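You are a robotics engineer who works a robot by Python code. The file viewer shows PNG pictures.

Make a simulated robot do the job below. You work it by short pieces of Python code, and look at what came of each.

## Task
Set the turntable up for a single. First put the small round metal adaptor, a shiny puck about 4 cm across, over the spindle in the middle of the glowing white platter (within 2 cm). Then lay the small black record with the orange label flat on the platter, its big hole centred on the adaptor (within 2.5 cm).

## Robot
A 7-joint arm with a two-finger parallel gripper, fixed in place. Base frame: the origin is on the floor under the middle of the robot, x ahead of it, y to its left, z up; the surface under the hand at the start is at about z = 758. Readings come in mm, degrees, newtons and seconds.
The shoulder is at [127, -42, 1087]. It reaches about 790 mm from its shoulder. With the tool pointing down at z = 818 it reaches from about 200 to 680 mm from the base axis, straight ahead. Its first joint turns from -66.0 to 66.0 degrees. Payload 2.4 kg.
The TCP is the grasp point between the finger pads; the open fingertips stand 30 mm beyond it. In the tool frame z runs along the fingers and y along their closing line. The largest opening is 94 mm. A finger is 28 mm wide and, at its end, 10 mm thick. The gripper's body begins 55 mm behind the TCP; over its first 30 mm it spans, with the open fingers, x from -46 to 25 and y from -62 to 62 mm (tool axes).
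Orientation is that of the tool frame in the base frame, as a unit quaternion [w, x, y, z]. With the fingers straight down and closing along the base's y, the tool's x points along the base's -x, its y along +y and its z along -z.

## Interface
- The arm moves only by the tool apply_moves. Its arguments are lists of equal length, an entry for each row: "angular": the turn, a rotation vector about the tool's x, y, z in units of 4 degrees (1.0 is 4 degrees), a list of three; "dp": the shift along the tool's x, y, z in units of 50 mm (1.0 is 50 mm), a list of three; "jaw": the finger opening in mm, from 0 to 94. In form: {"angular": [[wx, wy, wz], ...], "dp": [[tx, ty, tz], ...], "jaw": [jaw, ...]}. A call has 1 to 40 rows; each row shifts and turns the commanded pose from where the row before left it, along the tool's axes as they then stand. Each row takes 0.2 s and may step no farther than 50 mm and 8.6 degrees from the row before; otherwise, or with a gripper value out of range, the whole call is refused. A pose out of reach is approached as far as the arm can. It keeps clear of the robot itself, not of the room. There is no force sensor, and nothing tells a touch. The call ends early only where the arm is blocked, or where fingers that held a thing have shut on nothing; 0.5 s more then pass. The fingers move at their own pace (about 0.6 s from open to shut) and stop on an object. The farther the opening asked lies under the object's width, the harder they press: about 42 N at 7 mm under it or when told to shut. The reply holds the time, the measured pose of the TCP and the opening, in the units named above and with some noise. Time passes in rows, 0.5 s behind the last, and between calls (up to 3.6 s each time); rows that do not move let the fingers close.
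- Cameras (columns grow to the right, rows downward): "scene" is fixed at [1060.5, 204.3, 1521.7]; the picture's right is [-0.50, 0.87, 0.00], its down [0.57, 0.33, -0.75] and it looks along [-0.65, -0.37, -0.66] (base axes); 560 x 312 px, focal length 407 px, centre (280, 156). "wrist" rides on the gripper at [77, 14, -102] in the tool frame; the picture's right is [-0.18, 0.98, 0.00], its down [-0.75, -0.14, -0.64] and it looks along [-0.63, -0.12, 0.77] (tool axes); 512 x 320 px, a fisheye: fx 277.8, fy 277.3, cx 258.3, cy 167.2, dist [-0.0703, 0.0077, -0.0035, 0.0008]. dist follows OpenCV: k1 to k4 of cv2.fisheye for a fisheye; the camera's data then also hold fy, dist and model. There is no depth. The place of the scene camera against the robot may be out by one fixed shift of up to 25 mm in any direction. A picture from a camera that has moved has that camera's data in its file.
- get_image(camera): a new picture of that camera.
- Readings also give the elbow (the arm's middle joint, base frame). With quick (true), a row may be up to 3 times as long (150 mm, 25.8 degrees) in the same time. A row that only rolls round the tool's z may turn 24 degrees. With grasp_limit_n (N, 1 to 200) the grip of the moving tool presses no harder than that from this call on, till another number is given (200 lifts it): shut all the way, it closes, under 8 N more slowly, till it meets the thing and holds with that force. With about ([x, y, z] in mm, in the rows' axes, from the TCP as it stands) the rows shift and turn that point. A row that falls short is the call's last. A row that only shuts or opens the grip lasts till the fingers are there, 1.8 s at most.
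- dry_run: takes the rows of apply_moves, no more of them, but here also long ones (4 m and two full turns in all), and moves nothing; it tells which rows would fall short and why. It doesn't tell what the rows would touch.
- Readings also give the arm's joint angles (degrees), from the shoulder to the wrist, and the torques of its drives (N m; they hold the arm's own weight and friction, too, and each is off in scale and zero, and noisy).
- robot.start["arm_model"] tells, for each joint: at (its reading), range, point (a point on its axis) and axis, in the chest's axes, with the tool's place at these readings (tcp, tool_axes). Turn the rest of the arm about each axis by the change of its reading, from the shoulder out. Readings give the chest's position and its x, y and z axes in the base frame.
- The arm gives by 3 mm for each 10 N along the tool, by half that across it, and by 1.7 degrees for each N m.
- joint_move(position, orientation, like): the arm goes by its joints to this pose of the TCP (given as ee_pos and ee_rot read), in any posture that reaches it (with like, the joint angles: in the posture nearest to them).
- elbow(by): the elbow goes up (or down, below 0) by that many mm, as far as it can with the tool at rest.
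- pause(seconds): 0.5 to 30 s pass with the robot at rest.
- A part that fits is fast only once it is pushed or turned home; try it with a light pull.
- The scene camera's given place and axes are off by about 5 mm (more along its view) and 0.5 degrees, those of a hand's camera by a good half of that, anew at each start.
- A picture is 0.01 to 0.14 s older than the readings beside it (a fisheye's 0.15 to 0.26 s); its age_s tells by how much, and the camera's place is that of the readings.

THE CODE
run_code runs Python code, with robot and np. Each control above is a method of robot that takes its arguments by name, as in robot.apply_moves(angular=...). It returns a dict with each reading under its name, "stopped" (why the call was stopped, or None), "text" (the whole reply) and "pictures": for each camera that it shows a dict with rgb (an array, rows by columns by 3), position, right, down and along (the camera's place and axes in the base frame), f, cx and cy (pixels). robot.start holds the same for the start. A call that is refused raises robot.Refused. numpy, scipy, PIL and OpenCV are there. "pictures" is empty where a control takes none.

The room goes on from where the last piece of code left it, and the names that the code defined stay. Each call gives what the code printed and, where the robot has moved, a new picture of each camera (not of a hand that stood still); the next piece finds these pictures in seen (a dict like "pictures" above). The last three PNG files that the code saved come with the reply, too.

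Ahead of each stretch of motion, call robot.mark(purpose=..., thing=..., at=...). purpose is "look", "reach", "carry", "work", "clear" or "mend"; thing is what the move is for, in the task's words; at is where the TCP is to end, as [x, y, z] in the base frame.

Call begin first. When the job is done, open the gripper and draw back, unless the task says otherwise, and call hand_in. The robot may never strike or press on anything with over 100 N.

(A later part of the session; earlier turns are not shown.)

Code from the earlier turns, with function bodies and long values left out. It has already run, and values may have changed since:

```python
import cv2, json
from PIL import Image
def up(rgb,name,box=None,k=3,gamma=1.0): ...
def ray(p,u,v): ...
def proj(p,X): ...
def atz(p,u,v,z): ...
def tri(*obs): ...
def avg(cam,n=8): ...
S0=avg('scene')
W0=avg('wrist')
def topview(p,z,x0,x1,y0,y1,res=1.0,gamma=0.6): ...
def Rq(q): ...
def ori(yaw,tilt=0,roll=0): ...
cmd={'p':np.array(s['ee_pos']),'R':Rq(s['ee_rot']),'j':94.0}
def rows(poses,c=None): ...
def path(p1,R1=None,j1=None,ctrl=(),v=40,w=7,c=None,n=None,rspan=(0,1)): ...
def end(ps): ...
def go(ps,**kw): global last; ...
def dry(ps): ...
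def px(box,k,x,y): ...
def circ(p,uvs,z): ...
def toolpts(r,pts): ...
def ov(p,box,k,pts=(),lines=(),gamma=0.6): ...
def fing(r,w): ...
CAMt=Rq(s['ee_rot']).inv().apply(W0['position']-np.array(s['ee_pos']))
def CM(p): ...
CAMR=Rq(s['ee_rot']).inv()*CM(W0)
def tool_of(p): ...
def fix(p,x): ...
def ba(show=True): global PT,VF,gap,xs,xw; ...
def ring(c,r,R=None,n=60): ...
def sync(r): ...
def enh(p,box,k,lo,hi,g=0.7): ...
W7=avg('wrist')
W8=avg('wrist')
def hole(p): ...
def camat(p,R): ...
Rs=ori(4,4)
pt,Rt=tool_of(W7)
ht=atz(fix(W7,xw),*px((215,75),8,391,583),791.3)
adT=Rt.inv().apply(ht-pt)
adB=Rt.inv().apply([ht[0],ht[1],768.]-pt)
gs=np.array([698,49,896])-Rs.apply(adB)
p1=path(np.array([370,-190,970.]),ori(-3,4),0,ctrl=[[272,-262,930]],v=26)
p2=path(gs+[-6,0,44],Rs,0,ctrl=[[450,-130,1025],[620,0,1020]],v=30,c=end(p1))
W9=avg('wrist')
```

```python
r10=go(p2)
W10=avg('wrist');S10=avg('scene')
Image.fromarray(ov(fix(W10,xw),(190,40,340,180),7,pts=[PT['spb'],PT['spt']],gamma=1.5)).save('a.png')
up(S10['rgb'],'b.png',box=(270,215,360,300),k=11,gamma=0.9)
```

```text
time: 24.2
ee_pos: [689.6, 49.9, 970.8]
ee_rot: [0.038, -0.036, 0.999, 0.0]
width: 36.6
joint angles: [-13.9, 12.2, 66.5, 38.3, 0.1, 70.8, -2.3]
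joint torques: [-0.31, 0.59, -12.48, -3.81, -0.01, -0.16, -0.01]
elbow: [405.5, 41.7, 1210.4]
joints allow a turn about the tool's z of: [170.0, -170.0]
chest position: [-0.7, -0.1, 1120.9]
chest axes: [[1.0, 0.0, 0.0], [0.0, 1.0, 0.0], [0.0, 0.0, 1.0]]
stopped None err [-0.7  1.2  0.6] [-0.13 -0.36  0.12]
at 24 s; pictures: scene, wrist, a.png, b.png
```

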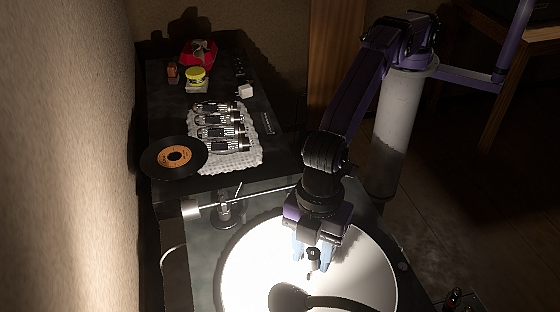

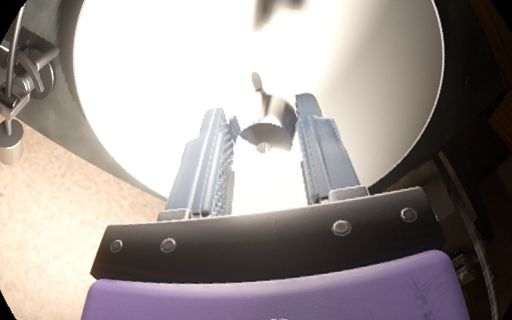

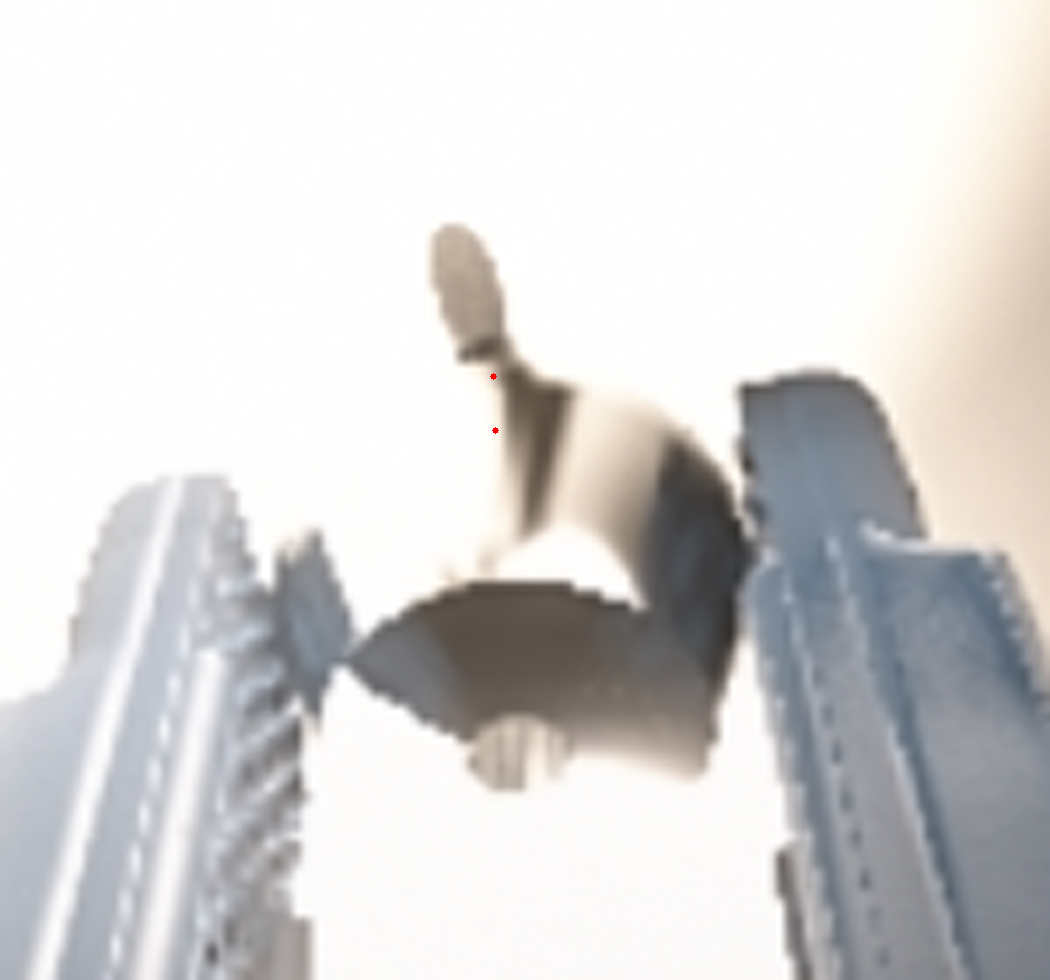

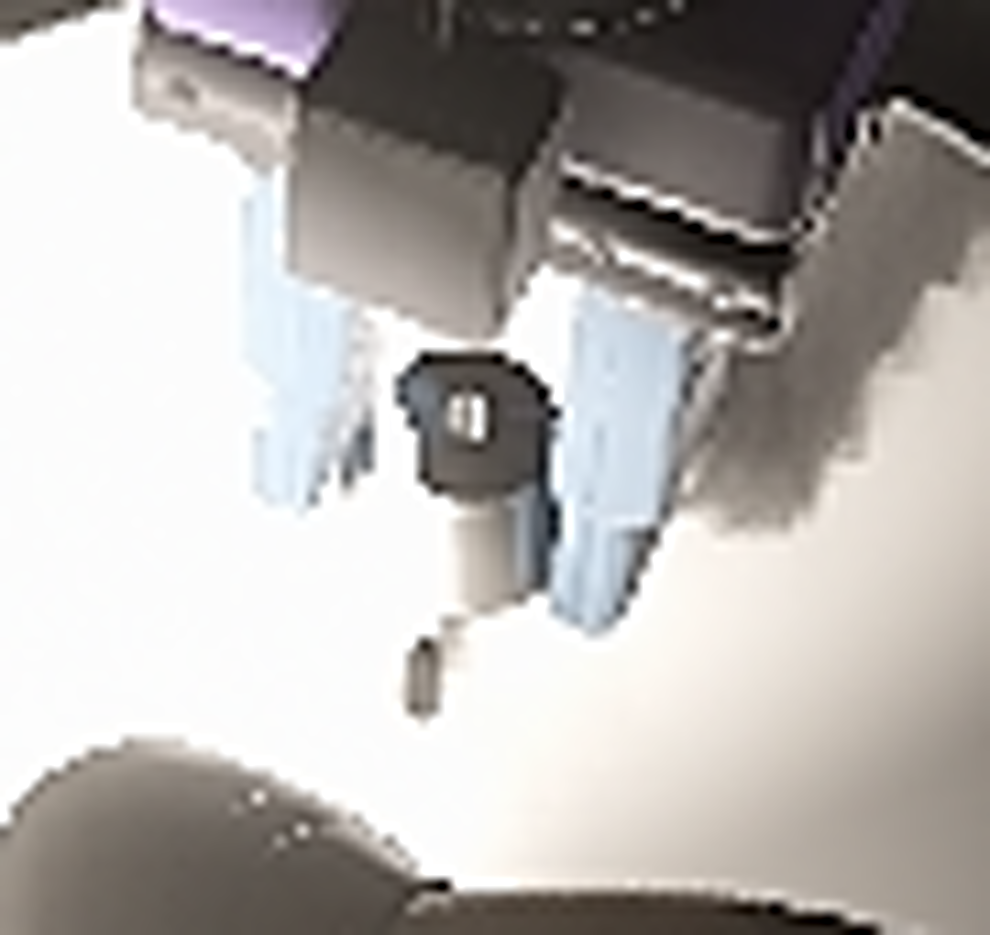

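```python
from scipy.ndimage import map_coordinates, gaussian_filter1d
def edges(p,c,r,angs,span=8,sign=-1,chan=None,R=None,minc=15):
    g=np.asarray(p['rgb'],float); g=g.mean(2) if chan is None else g@np.array(chan,float)
    out=[]
    for a in np.radians(angs):
        rr=np.linspace(r-span,r+span,81); P=np.c_[rr*np.cos(a),rr*np.sin(a),0*rr]; P=np.array(c)+(P if R is None else R.apply(P)); uv=proj(p,P)
        if uv.min()<1 or uv[:,0].max()>g.shape[1]-2 or uv[:,1].max()>g.shape[0]-2: continue
        v=map_coordinates(g,[uv[:,1],uv[:,0]],order=1); sg=0.6/np.linalg.norm(uv[1]-uv[0])
        d=gaussian_filter1d(v,sg,order=1); d=sign*d if sign else np.abs(d); i=np.argmax(d)
        if 3<i<77 and np.ptp(v)>minc: out.append(uv[i])
    return np.array(out)
def dots(p,uv,k=3,gamma=1.0):
    a=ov(p,(0,0,600,400),k,gamma=gamma)
    for q in uv: cv2.circle(a,tuple(((q+.5)*k).astype(int).tolist()),2,(255,0,0),-1)
    return a
c0=[699,49,896]
E10=edges(fix(W10,xw),c0,151.5,list(range(-140,-44,2))+list(range(46,140,2)),span=7)
ES=edges(fix(S0,xs),c0,151.5,range(90,305,3),span=7)
Image.fromarray(dots(W10,E10)).save('a.png'); Image.fromarray(dots(S0,ES)).save('b.png')
for z in (892,894,896,898,900): print(z,circ(fix(W10,xw),E10,z),circ(fix(S0,xs),ES,z),atz(fix(W10,xw),*px((190,40),7,484,336),z).round(1))
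print(px((215,75),8,391,583),px((190,40),7,520,753))
pt,Rt=tool_of(W10); print(pt+Rt.apply(adT),tri((fix(W10,xw),*px((190,40),7,520,753)),(fix(S0,xs),*px((270,215),11,468,415))))
```

```text
892 (array([698.13,  48.91, 153.09]), np.float64(2.77)) (array([697.62,  49.35, 152.42]), np.float64(0.72)) [694.4  48.3 892. ]
894 (array([697.04,  49.  , 151.34]), np.float64(2.74)) (array([698.77,  49.84, 151.94]), np.float64(0.72)) [693.3  48.4 894. ]
896 (array([695.94,  49.09, 149.6 ]), np.float64(2.7)) (array([699.91,  50.33, 151.46]), np.float64(0.72)) [692.3  48.5 896. ]
898 (array([694.85,  49.18, 147.85]), np.float64(2.67)) (array([701.06,  50.82, 150.97]), np.float64(0.72)) [691.2  48.6 898. ]
900 (array([693.76,  49.27, 146.11]), np.float64(2.64)) (array([702.2 ,  51.31, 150.49]), np.float64(0.72)) [690.2  48.7 900. ]
(263.4375, 147.4375) (263.8571428571429, 147.14285714285714)
[690.27626835  50.25648404 963.29476239] (array([690.8,  50.3, 962.6]), [np.float64(0.2), np.float64(0.2)])
at 24 s; pictures: a.png, b.png
```

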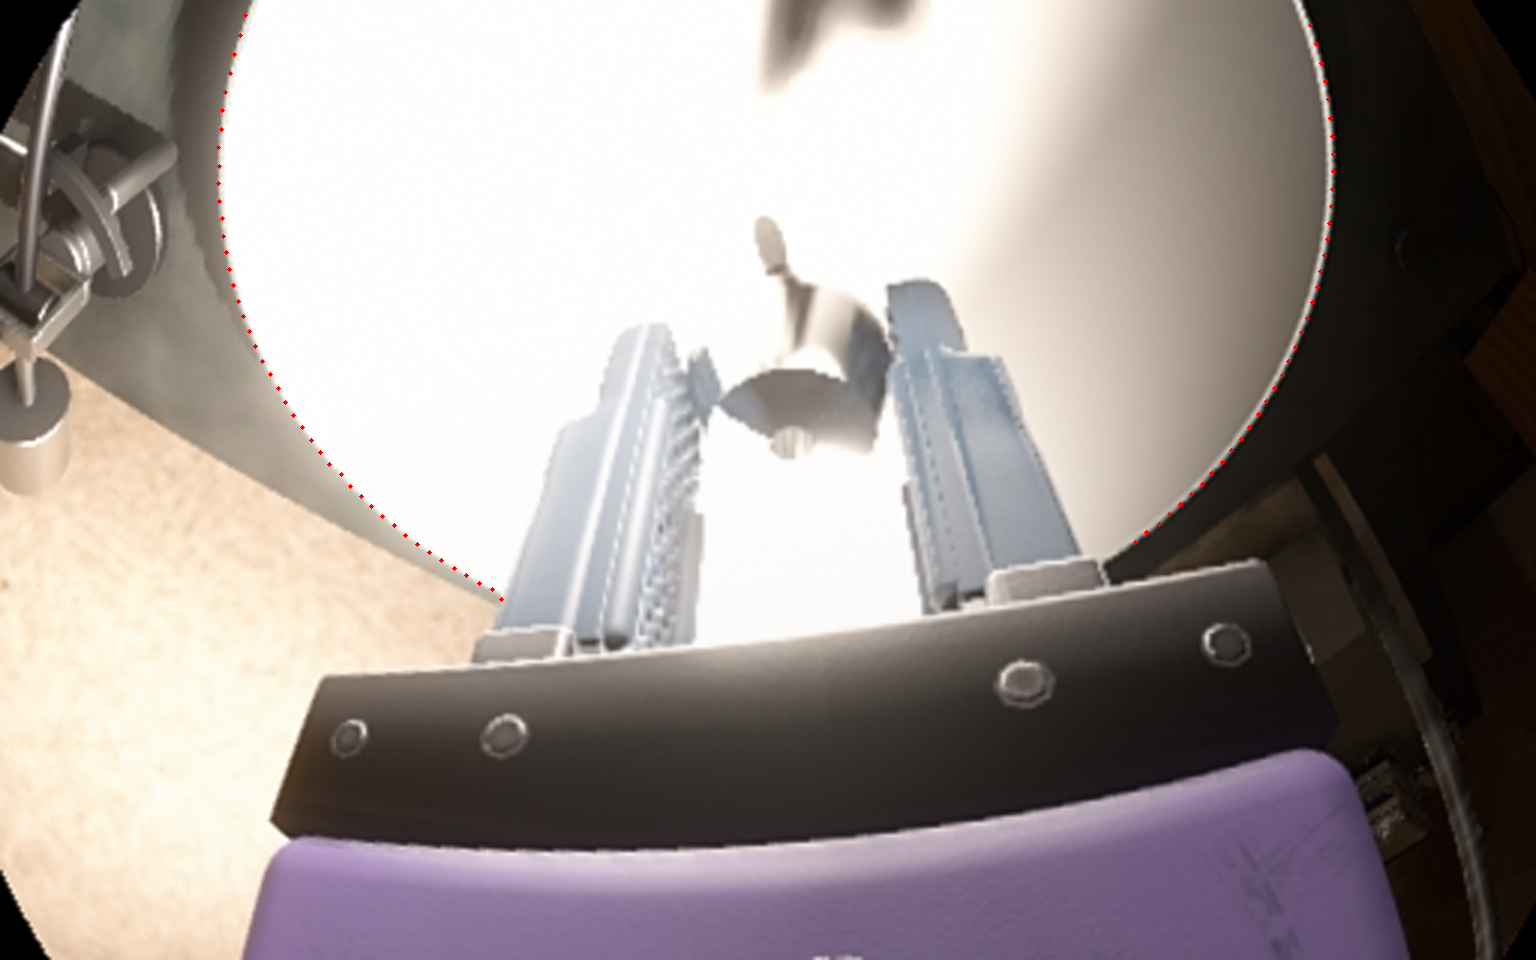

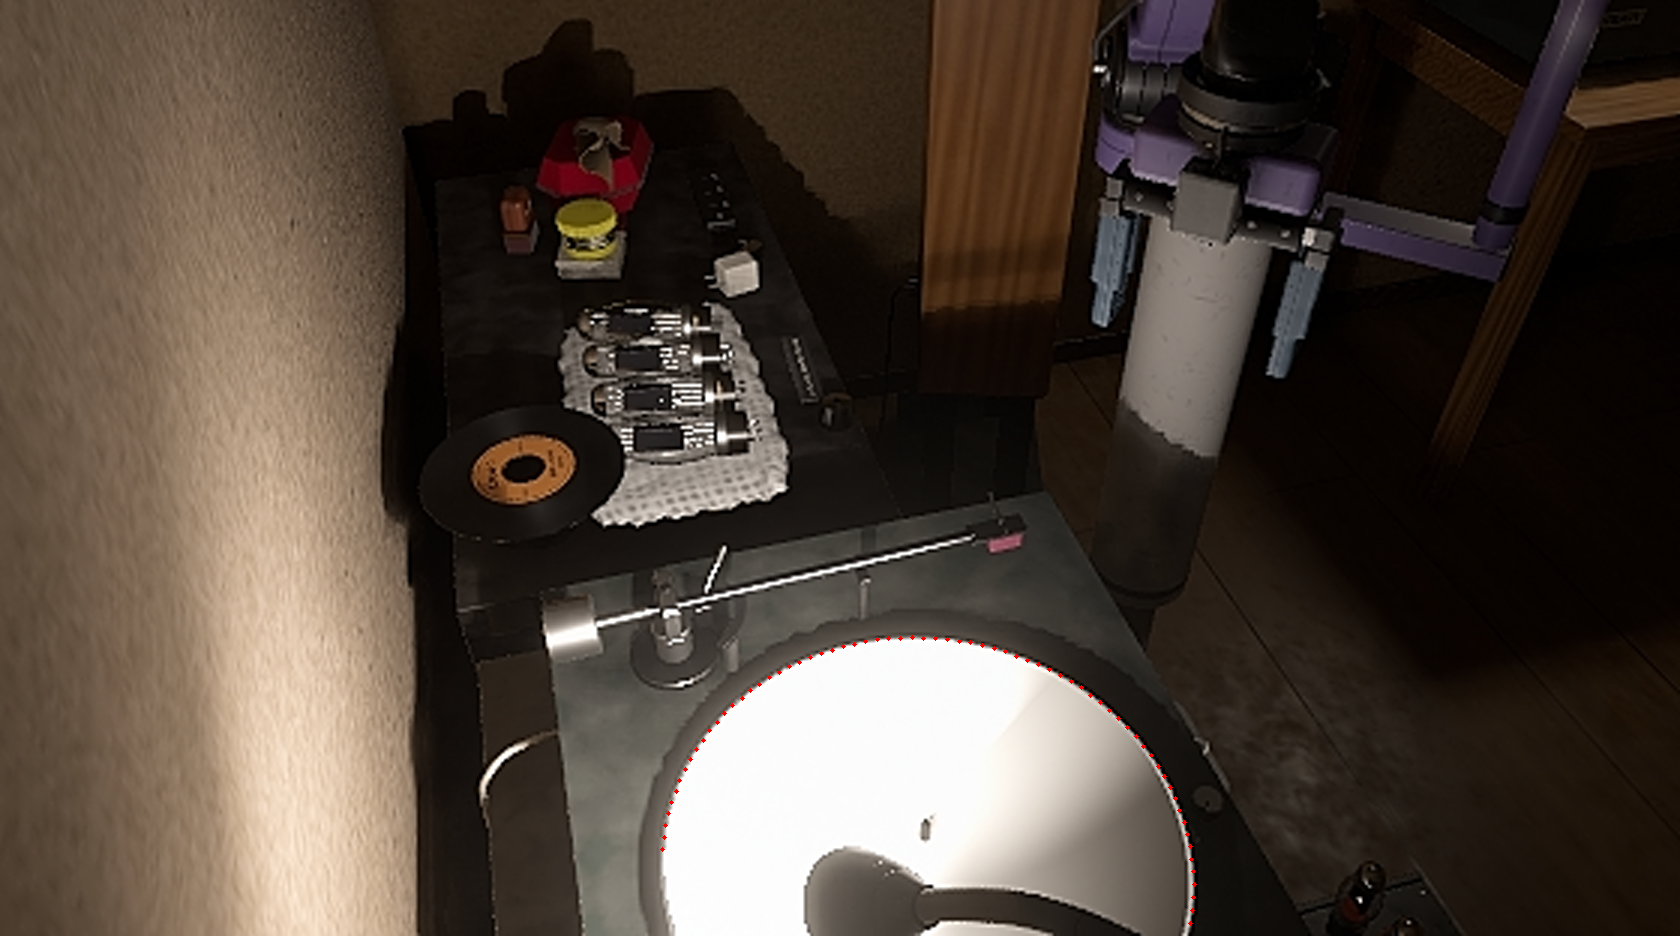

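```python
SF=fix(S0,xs)
e=atz(SF,*px((270,215),11,422,719),893.5); print('scene near edge',e, e[:2]-3.5*np.array([.92,.39]))
print('adB now',pt+Rt.apply(adB))
SP=np.array([697.3,48.6,893.5])
d=SP+[0,0,19]-(pt+Rt.apply(adB)); print(d)
r11=go(path(cmd['p']+d,ctrl=[cmd['p']+d*[1,1,.4]],n=4))
W11=avg('wrist');S11=avg('scene')
pt,Rt=tool_of(W11); print('adB',pt+Rt.apply(adB),'adT',pt+Rt.apply(adT))
E11=edges(fix(W11,xw),SP,151.5,list(range(-120,-64,2))+list(range(66,120,2)),span=7)
E10=edges(fix(W10,xw),SP,151.5,list(range(-120,-50,2))+list(range(56,120,2)),span=7)
for z in (892,893.5,895): print(z,circ(fix(W10,xw),E10,z),circ(fix(W11,xw),E11,z))
Image.fromarray(ov(fix(W11,xw),(190,40,340,180),7,pts=[SP,pt+Rt.apply(adT),atz(fix(W10,xw),*px((190,40),7,452,224),893.5)],gamma=1.5)).save('a.png')
Image.fromarray(ov(fix(S11,xs),(270,225,360,310),11,pts=[SP,SP+[0,0,13],pt+Rt.apply(adT)],gamma=1)).save('b.png')
Image.fromarray(dots(W11,E11)).save('c.png')
```

```text
scene near edge [700.32418925  50.30736418 893.5       ] [697.10418925  48.94236418]
adB now [690.45876585  50.22683284 939.99549597]
[  6.84123415  -1.62683284 -27.49549597]
time: 25.4
ee_pos: [697.4, 49.1, 942.2]
ee_rot: [0.038, -0.035, 0.999, 0.0]
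width: 36.6
joint angles: [-12.5, 10.6, 71.6, 33.8, 0.0, 70.2, -2.1]
joint torques: [-0.27, 0.31, -12.25, -3.5, -0.04, -0.16, -0.02]
elbow: [415.7, 39.3, 1186.3]
joints allow a turn about the tool's z of: [170.0, -170.0]
chest position: [-0.7, -0.1, 1120.9]
chest axes: [[1.0, 0.0, 0.0], [0.0, 1.0, 0.0], [0.0, 0.0, 1.0]]
stopped None err [ 0.2  2.  -0.5] [-0.13 -0.36  0.01]
adB [698.4370162   48.34884372 913.1486695 ] adT [698.24049967  48.3791695  936.44782102]
892 (array([698.06,  48.92, 153.05]), np.float64(0.55)) (array([699.12,  47.82, 154.59]), np.float64(0.62))
893.5 (array([697.24,  48.99, 151.74]), np.float64(0.55)) (array([698.22,  47.89, 153.03]), np.float64(0.61))
895 (array([696.42,  49.06, 150.43]), np.float64(0.54)) (array([697.32,  47.96, 151.46]), np.float64(0.61))
at 25 s; pictures: scene, wrist, a.png, b.png, c.png
```

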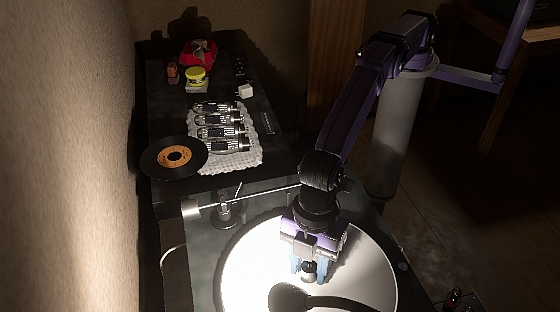

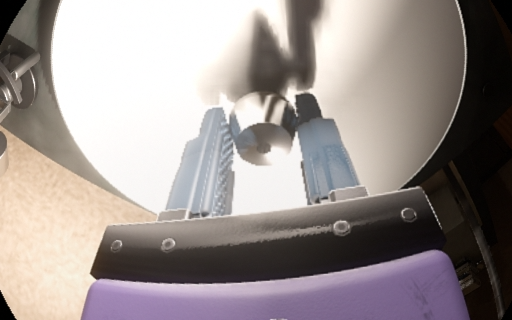

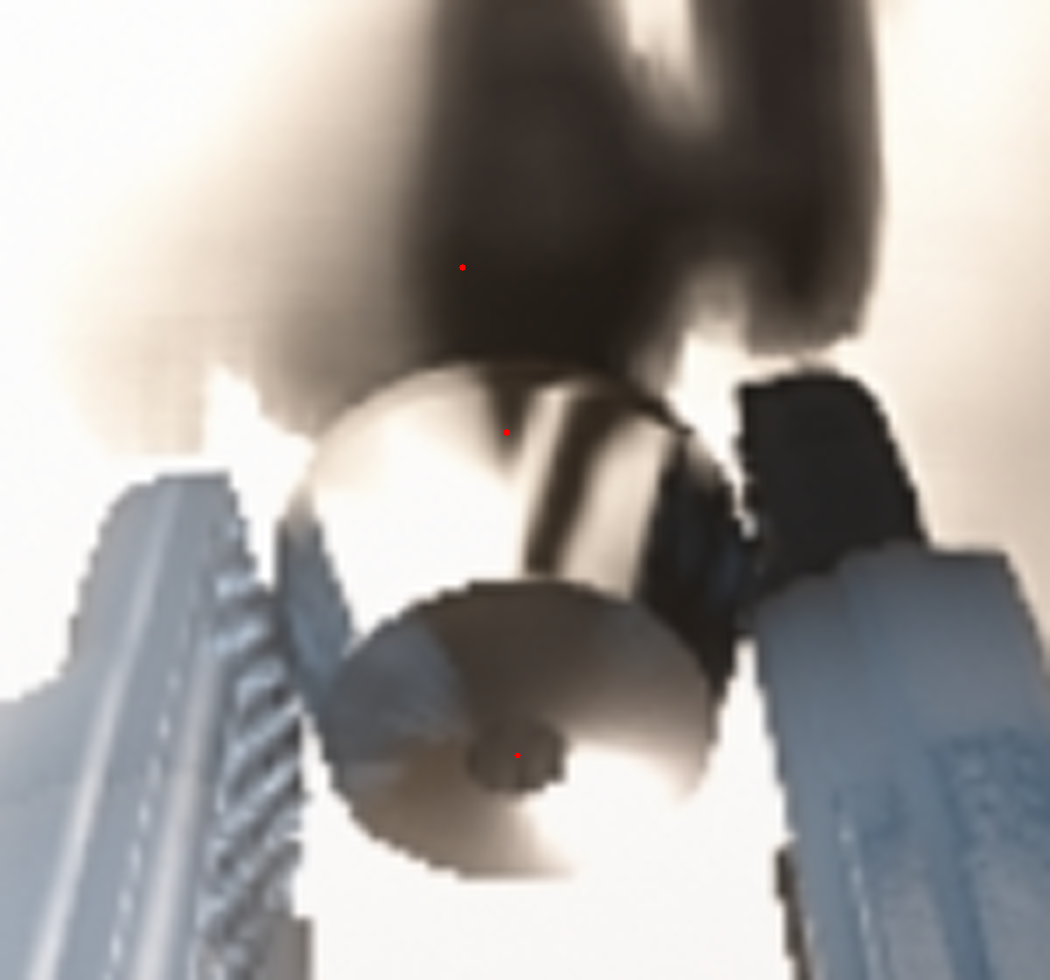

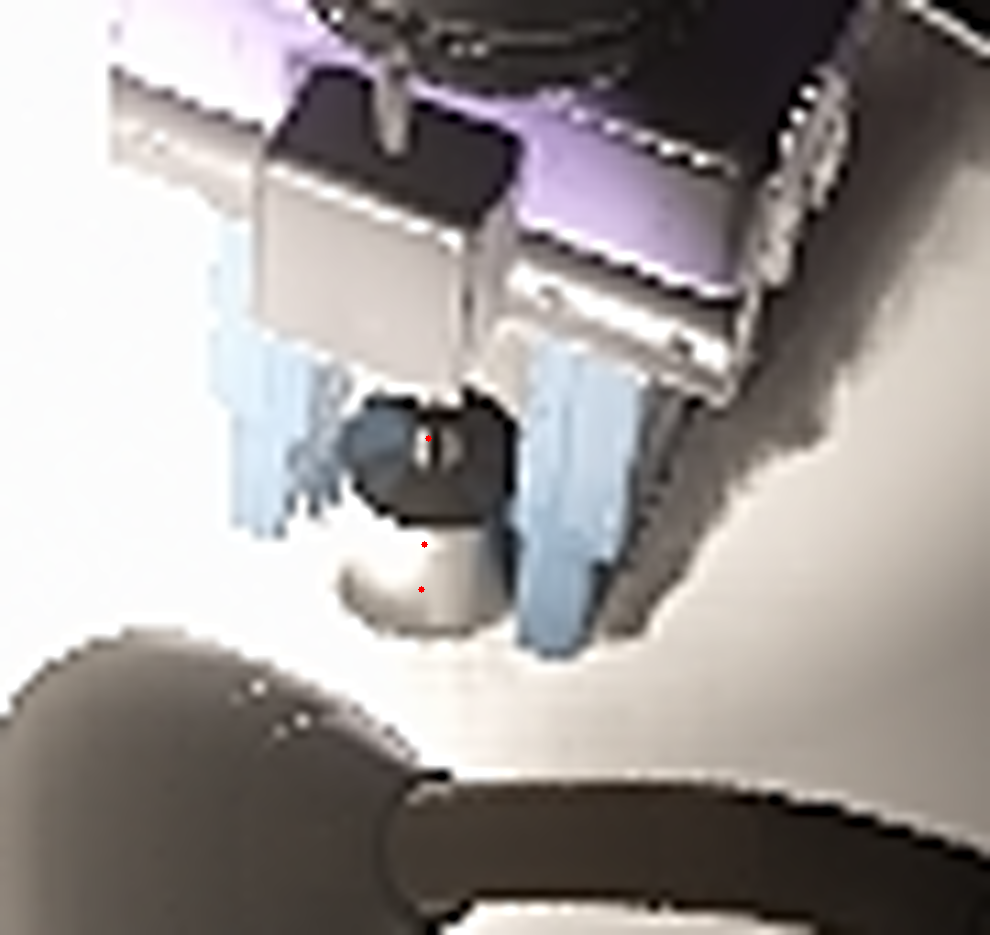

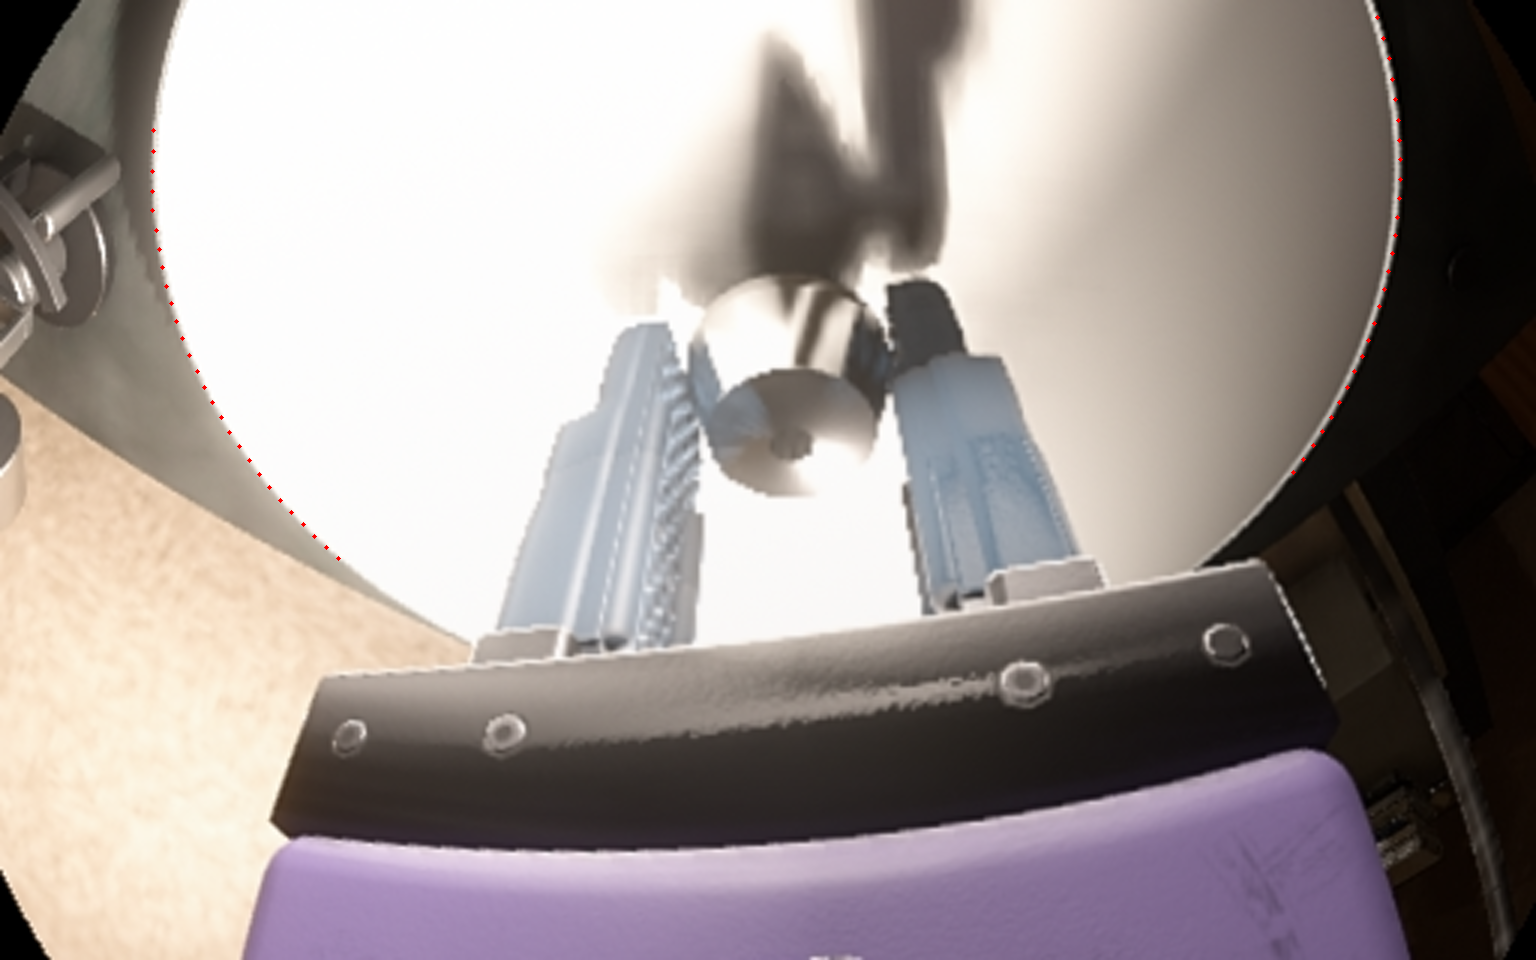

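```python
def platter(W):
    Wf=fix(W,xw); E=edges(Wf,SP,151.5,list(range(-116,-68,2))+list(range(70,116,2)),span=7)
    zs=np.array([890,900.]); C=np.array([circ(Wf,E,z)[0] for z in zs]); t=(C[0,2]-151.6)/(C[0,2]-C[1,2])
    return np.r_[C[0,:2]+t*(C[1,:2]-C[0,:2]),890+10*t]
p0=cmd['p']
r12=go([(p0+d,Rs,0) for d in ([-1.0,-.5,-1.5],[-1.3,-.6,-4],[-1.3,-.6,-7],[-1.3,-.6,-10],[-1.3,-.6,-12])])
W12=avg('wrist')
pt,Rt=tool_of(W12); print('adB - centre',pt+Rt.apply(adB)-platter(W12))
Image.fromarray(ov(fix(W12,xw),(190,40,340,180),7,pts=[pt+Rt.apply(adT)],gamma=1.2)).save('a.png')
```

```text
time: 26.7
ee_pos: [694.5, 46.4, 931.5]
ee_rot: [0.04, -0.036, 0.999, 0.0]
width: 36.6
joint angles: [-13.0, 11.3, 71.8, 35.9, 0.1, 67.7, -2.4]
joint torques: [0.33, 0.27, -10.82, -2.99, -0.14, 0.65, -0.02]
elbow: [414.1, 39.1, 1186.5]
joints allow a turn about the tool's z of: [170.0, -170.0]
chest position: [-0.7, -0.1, 1120.9]
chest axes: [[1.0, 0.0, 0.0], [0.0, 1.0, 0.0], [0.0, 0.0, 1.0]]
stopped None err [-1.4 -0.1  0.8] [-0.12 -0.59  0.12]
adB - centre [ 0.22623165 -0.66316041  8.24702512]
at 27 s; pictures: scene, wrist, a.png
```

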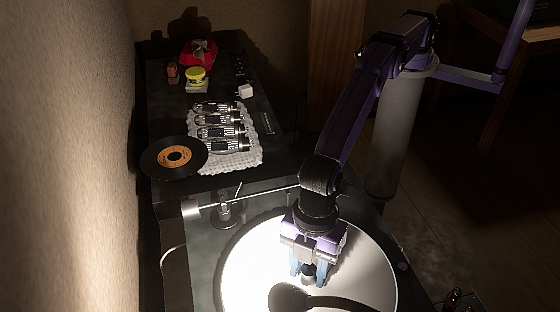

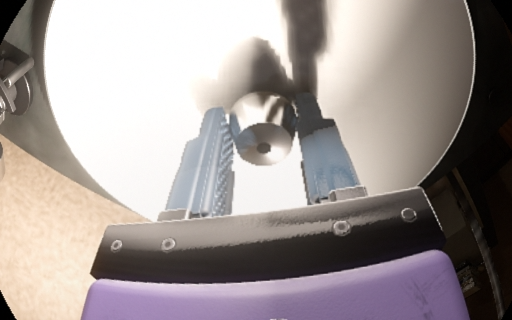

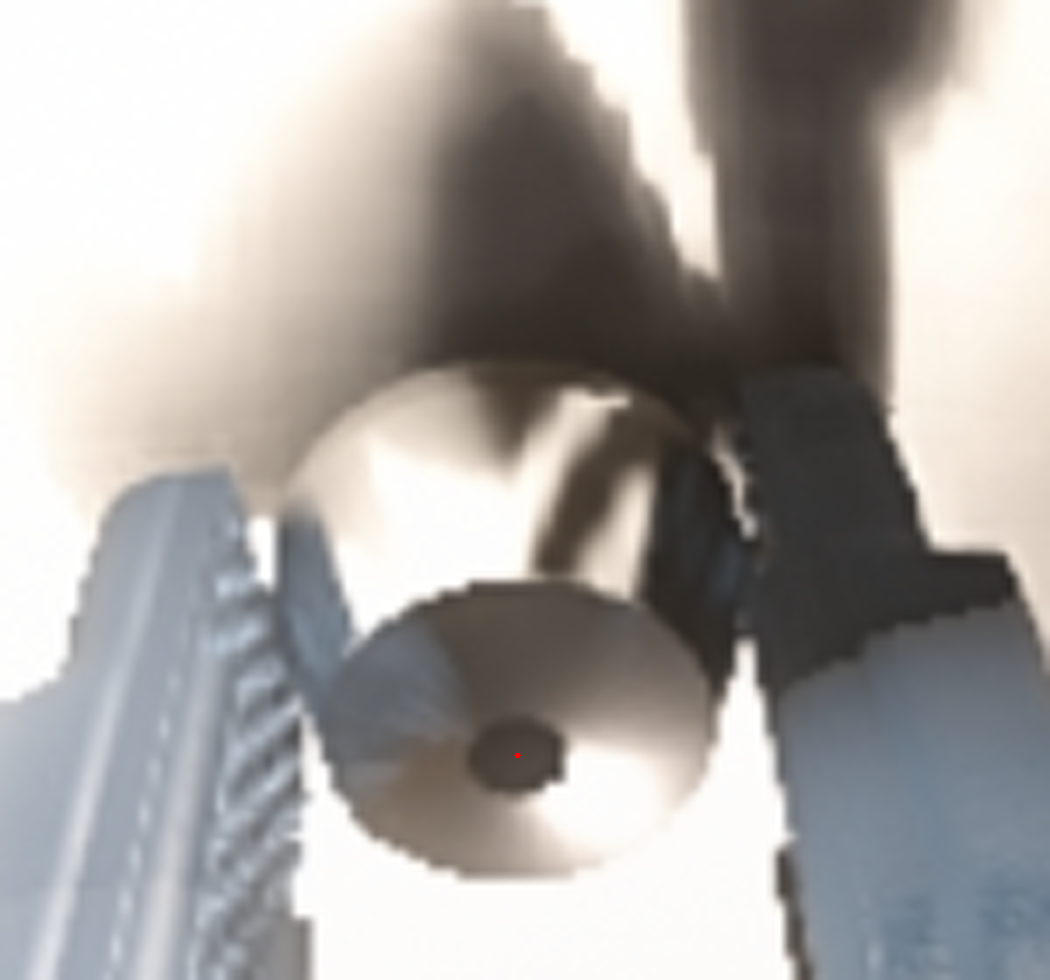

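```python
r13=go(path(cmd['p']+[0,0,-7.8],n=4))
W13=avg('wrist')
pt,Rt=tool_of(W13); print('adB - centre',pt+Rt.apply(adB)-platter(W13),platter(W13))
Image.fromarray(ov(fix(W13,xw),(190,40,340,180),7,pts=[pt+Rt.apply(adT)],gamma=1.0)).save('a.png')
```

```text
time: 27.7
ee_pos: [695.7, 48.7, 924.9]
ee_rot: [0.04, -0.036, 0.999, 0.0]
width: 36.6
joint angles: [-13.0, 11.3, 72.4, 36.2, 0.1, 66.8, -2.3]
joint torques: [-0.79, 0.03, -10.91, -2.4, 0.0, 0.71, 0.01]
elbow: [418.2, 39.0, 1183.8]
joints allow a turn about the tool's z of: [170.0, -170.0]
chest position: [-0.6, -0.1, 1120.9]
chest axes: [[1.0, 0.0, -0.0001], [0.0, 1.0, 0.0], [0.0001, 0.0, 1.0]]
stopped None err [-0.2  2.2  2. ] [-0.12 -0.59  0.12]
adB - centre [-0.2642955  -0.44400377  1.44956591] [698.50182049  48.25146486 893.81033023]
at 28 s; pictures: scene, wrist, a.png
```

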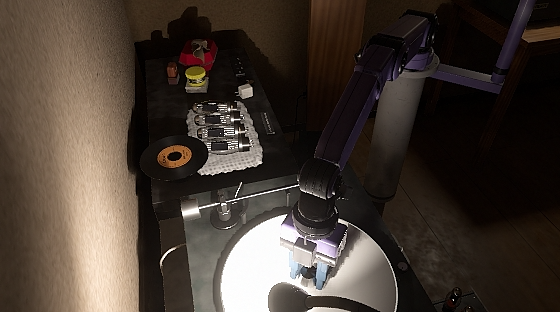

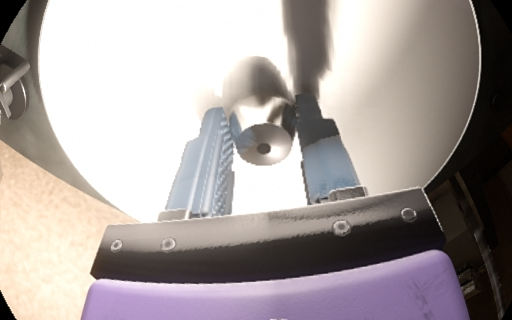

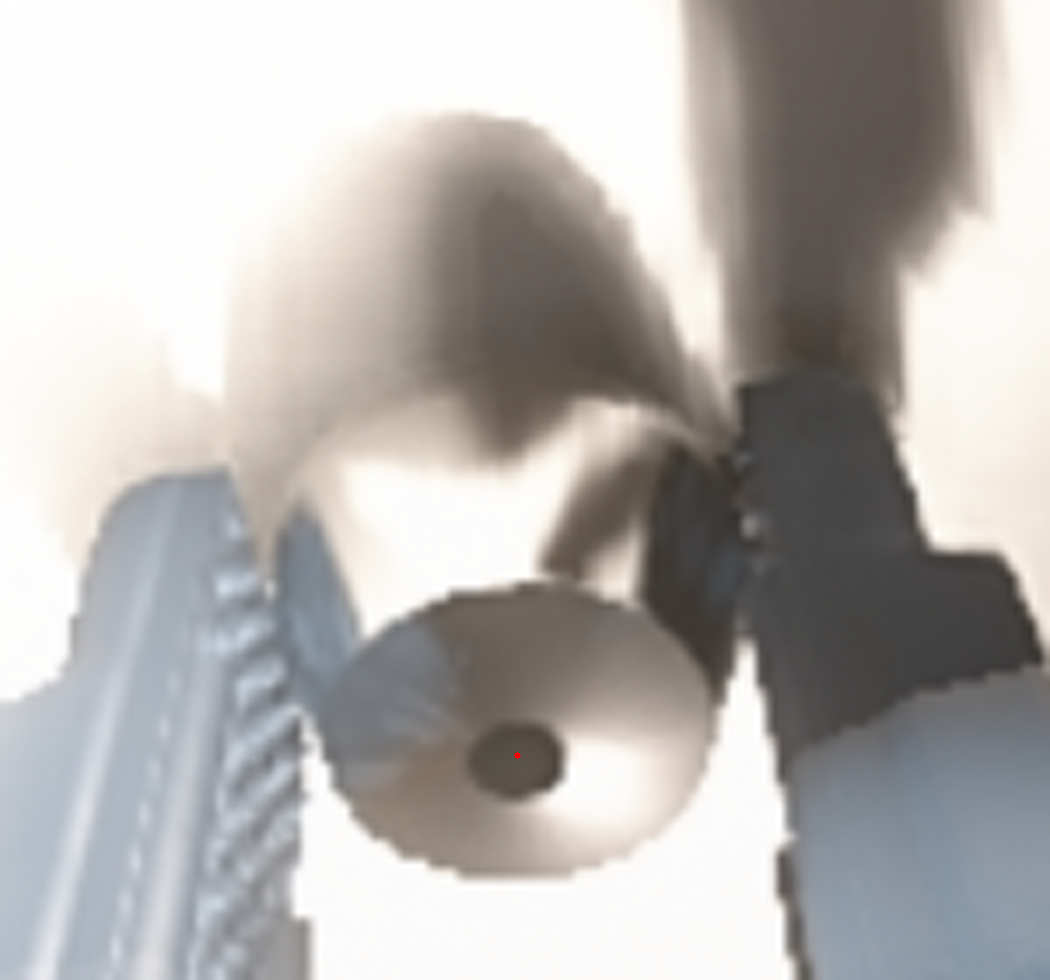

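```python
W9f=fix(W9,xw); W0f=fix(W0,xw); W10f=fix(W10,xw)
ch=[1,0,-1]
L9=edges(W9f,PT['rec'],46,range(0,360,8),span=9,chan=ch); L0=edges(W0f,PT['rec'],46,range(0,360,8),span=9,chan=ch); LS=edges(SF,PT['rec'],46,range(0,360,8),span=9,chan=ch)
for z in (826,828,830,832): print(z,circ(W9f,L9,z),circ(W0f,L0,z),circ(SF,LS,z))
b=(50,115)
for q in [(620,258),(760,300),(820,355),(858,405)]: print('stand r',np.linalg.norm(atz(W9f,*px(b,8,*q),768)[:2]-PT['rec'][:2]))
rim=[px(b,8,*q) for q in [(207,450),(400,285),(620,298),(860,420),(240,615),(370,765),(540,862)]]
hl=[px(b,8,*q) for q in [(513,620),(570,579),(650,602),(697,672),(640,711),(555,680)]]
print('rim',circ(W9f,rim,829),'hole',circ(W9f,hl,829))
print('cw',tri((SF,190,208),(W10f,10,146)),'pivot',tri((SF,224,205),(W10f,14,101)),'lever',tri((SF,241,182),(W0f,119,160)))
up(W10['rgb'],'a.png',box=(0,0,110,180),k=6,gamma=0.6); up(S0['rgb'],'b.png',box=(170,160,350,240),k=8,gamma=0.6)
Rr=ori(50,0); yr=Rr.apply([0,1,0]); print(yr)
gr=PT['rec']+50.2*yr+[0,0,28]; gp=SP+50.2*yr+[0,0,55]
dry([(cmd['p']+[-5,0,50],Rs,80),(np.array([600,-150,1030]),ori(25,2),87),(gr+[0,0,60],Rr,87),(gr,Rr,87),(gr+[0,0,160],Rr,87),(gp+[-30,-80,80],Rr,87),(gp+[0,0,40],Rr,87),(gp,Rr,87)])
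```

```text
826 (array([ 522.31, -431.14,   45.12]), np.float64(0.8)) (array([ 514.02, -435.12,   44.38]), np.float64(1.25)) (array([ 509.99, -431.33,   43.59]), np.float64(1.05))
828 (array([ 520.35, -429.  ,   44.75]), np.float64(0.79)) (array([ 513.29, -432.49,   44.16]), np.float64(1.25)) (array([ 511.56, -429.51,   43.47]), np.float64(1.04))
830 (array([ 518.38, -426.86,   44.38]), np.float64(0.79)) (array([ 512.55, -429.87,   43.94]), np.float64(1.24)) (array([ 513.14, -427.69,   43.34]), np.float64(1.04))
832 (array([ 516.42, -424.72,   44.  ]), np.float64(0.78)) (array([ 511.82, -427.25,   43.73]), np.float64(1.23)) (array([ 514.71, -425.87,   43.22]), np.float64(1.04))
stand r 35.84186902361416
stand r 36.580556923684114
stand r 37.71212533469397
stand r 41.23416488815248
rim (array([ 519.51, -426.66,   89.64]), np.float64(0.92)) hole (array([ 519.49, -427.22,   19.08]), np.float64(0.5))
cw (array([ 686.2, -217.7,  915.2]), [np.float64(1.1), np.float64(1.1)]) pivot (array([ 643.2, -167.2,  911.9]), [np.float64(0.3), np.float64(0.3)]) lever (array([ 573. , -173.4,  912.3]), [np.float64(0.1), np.float64(0.1)])
[-0.76604444  0.64278761  0.        ]
every row is in reach
at 28 s; pictures: scene, wrist, a.png, b.png
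```

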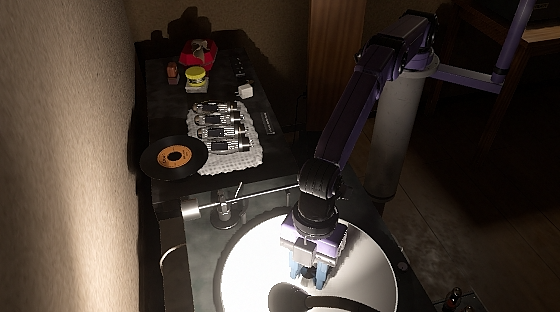

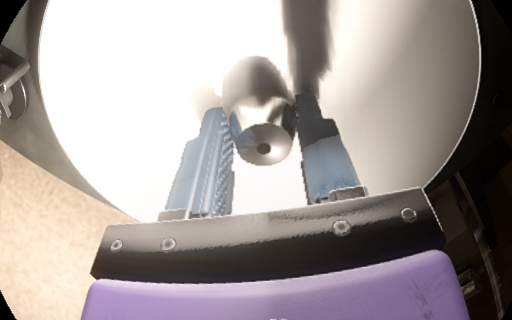

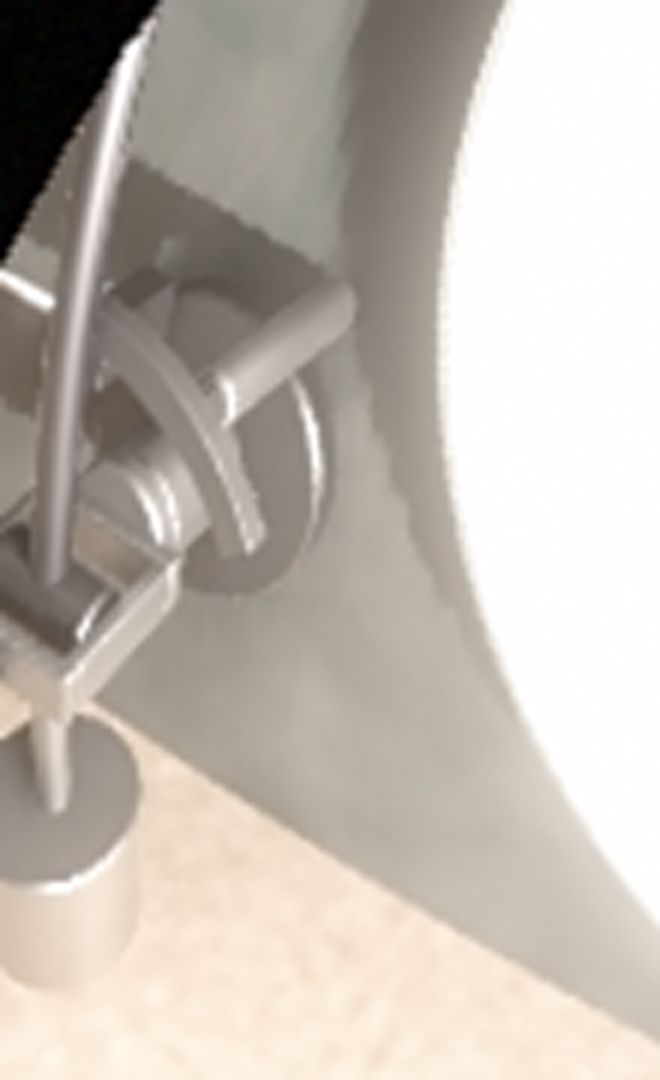

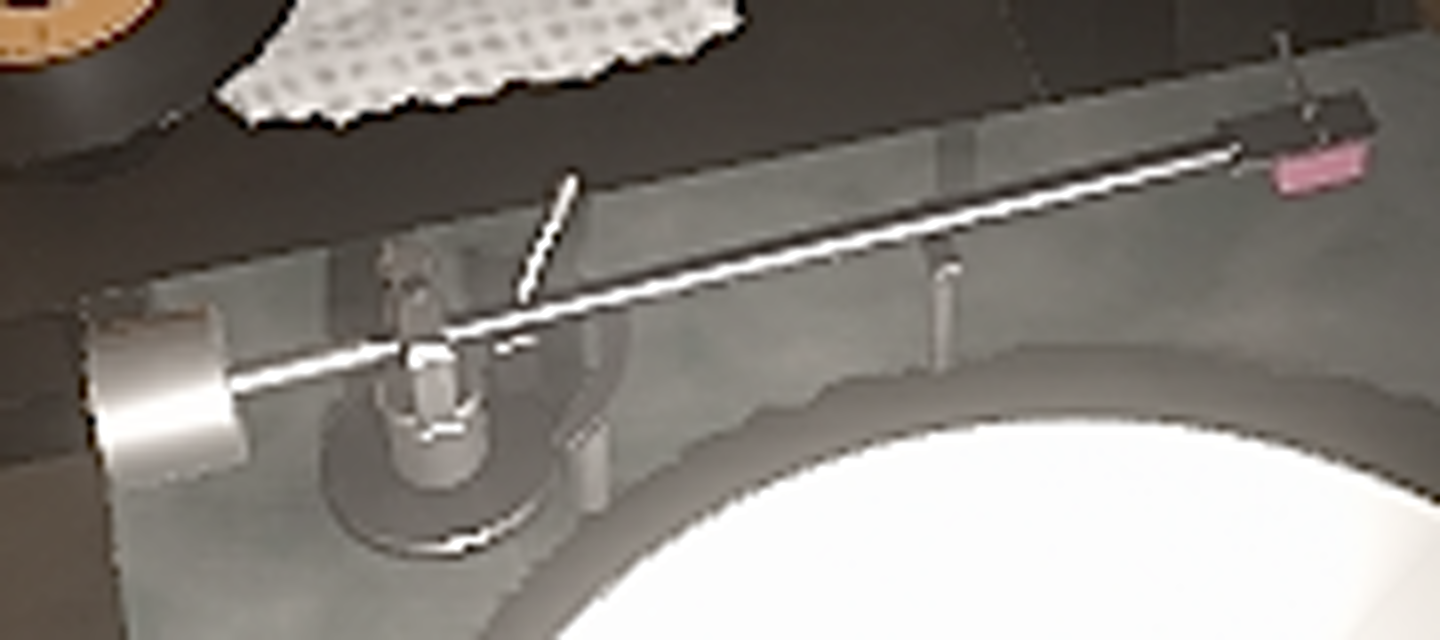

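```python
RC=np.array([515,-425.5,832]); gr=RC+50.4*yr+[0,0,28]
robot.mark(purpose='clear',thing='adaptor',at=(cmd['p']+[-8,-5,55]).tolist())
go([(cmd['p']+[0,0,1.5],Rs,52)])
ps=path(gr+[0,0,26],Rr,86,ctrl=[[692,47,1050],[560,-180,1040],[476,-393,1030]],v=42,rspan=(0.08,0.95))
print([q[0].round().astype(int).tolist() for q in ps])
assert min(q[0][2] for q in ps if -240<q[0][1]<-40)>985
dry(ps)
robot.mark(purpose='reach',thing='record',at=gr.tolist())
r14=go(ps)
W14=avg('wrist');S14=avg('scene')
Image.fromarray(ov(fix(W14,xw),(0,0,512,320),3,lines=[ring(RC,19),ring(RC,88)])).save('a.png')
Image.fromarray(ov(fix(S14,xs),(275,240,345,300),12,lines=[ring(SP+[0,0,1],18.7),ring(SP+[0,0,23],14.2)],gamma=1)).save('b.png')
```

```text
time: 28.5
ee_pos: [693.4, 47.6, 924.1]
ee_rot: [0.036, -0.035, 0.999, -0.002]
width: 52.0
joint angles: [-13.0, 11.1, 72.4, 36.0, -0.2, 67.3, -2.1]
joint torques: [-0.04, -0.16, -11.76, -3.86, -0.01, 0.0, 0.01]
elbow: [418.2, 39.0, 1183.8]
joints allow a turn about the tool's z of: [170.0, -170.0]
chest position: [-0.7, -0.1, 1120.9]
chest axes: [[1.0, 0.0, 0.0], [0.0, 1.0, 0.0], [0.0, 0.0, 1.0]]
stopped None err [-2.5  1.1 -0.3] [-0.36 -0.14  0.  ]
[[696, 46, 928], [695, 45, 938], [692, 41, 954], [685, 30, 972], [675, 13, 988], [661, -11, 1002], [645, -40, 1012], [628, -72, 1019], [610, -106, 1023], [592, -142, 1024], [574, -178, 1023], [556, -215, 1019], [539, -251, 1013], [523, -285, 1004], [509, -316, 992], [497, -344, 976], [487, -366, 957], [481, -381, 936], [478, -389, 916], [477, -392, 900], [476, -393, 890], [476, -393, 886]]
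every row is in reach
time: 33.3
ee_pos: [476.8, -392.7, 887.0]
ee_rot: [0.0, -0.424, 0.905, 0.0]
width: 85.9
joint angles: [14.7, 31.3, 62.8, 65.4, 0.0, 51.8, -96.3]
joint torques: [-0.31, 0.57, -11.32, -2.9, -0.05, -0.11, 0.08]
elbow: [317.7, -229.1, 1228.4]
joints allow a turn about the tool's z of: [270.0, -80.0]
chest position: [-0.7, -0.1, 1120.9]
chest axes: [[1.0, 0.0, 0.0], [0.0, 1.0, 0.0], [0.0, 0.0, 1.0]]
stopped None err [0.4 0.4 1. ] [0.   0.   0.21]
at 33 s; pictures: scene, wrist, a.png, b.png
```

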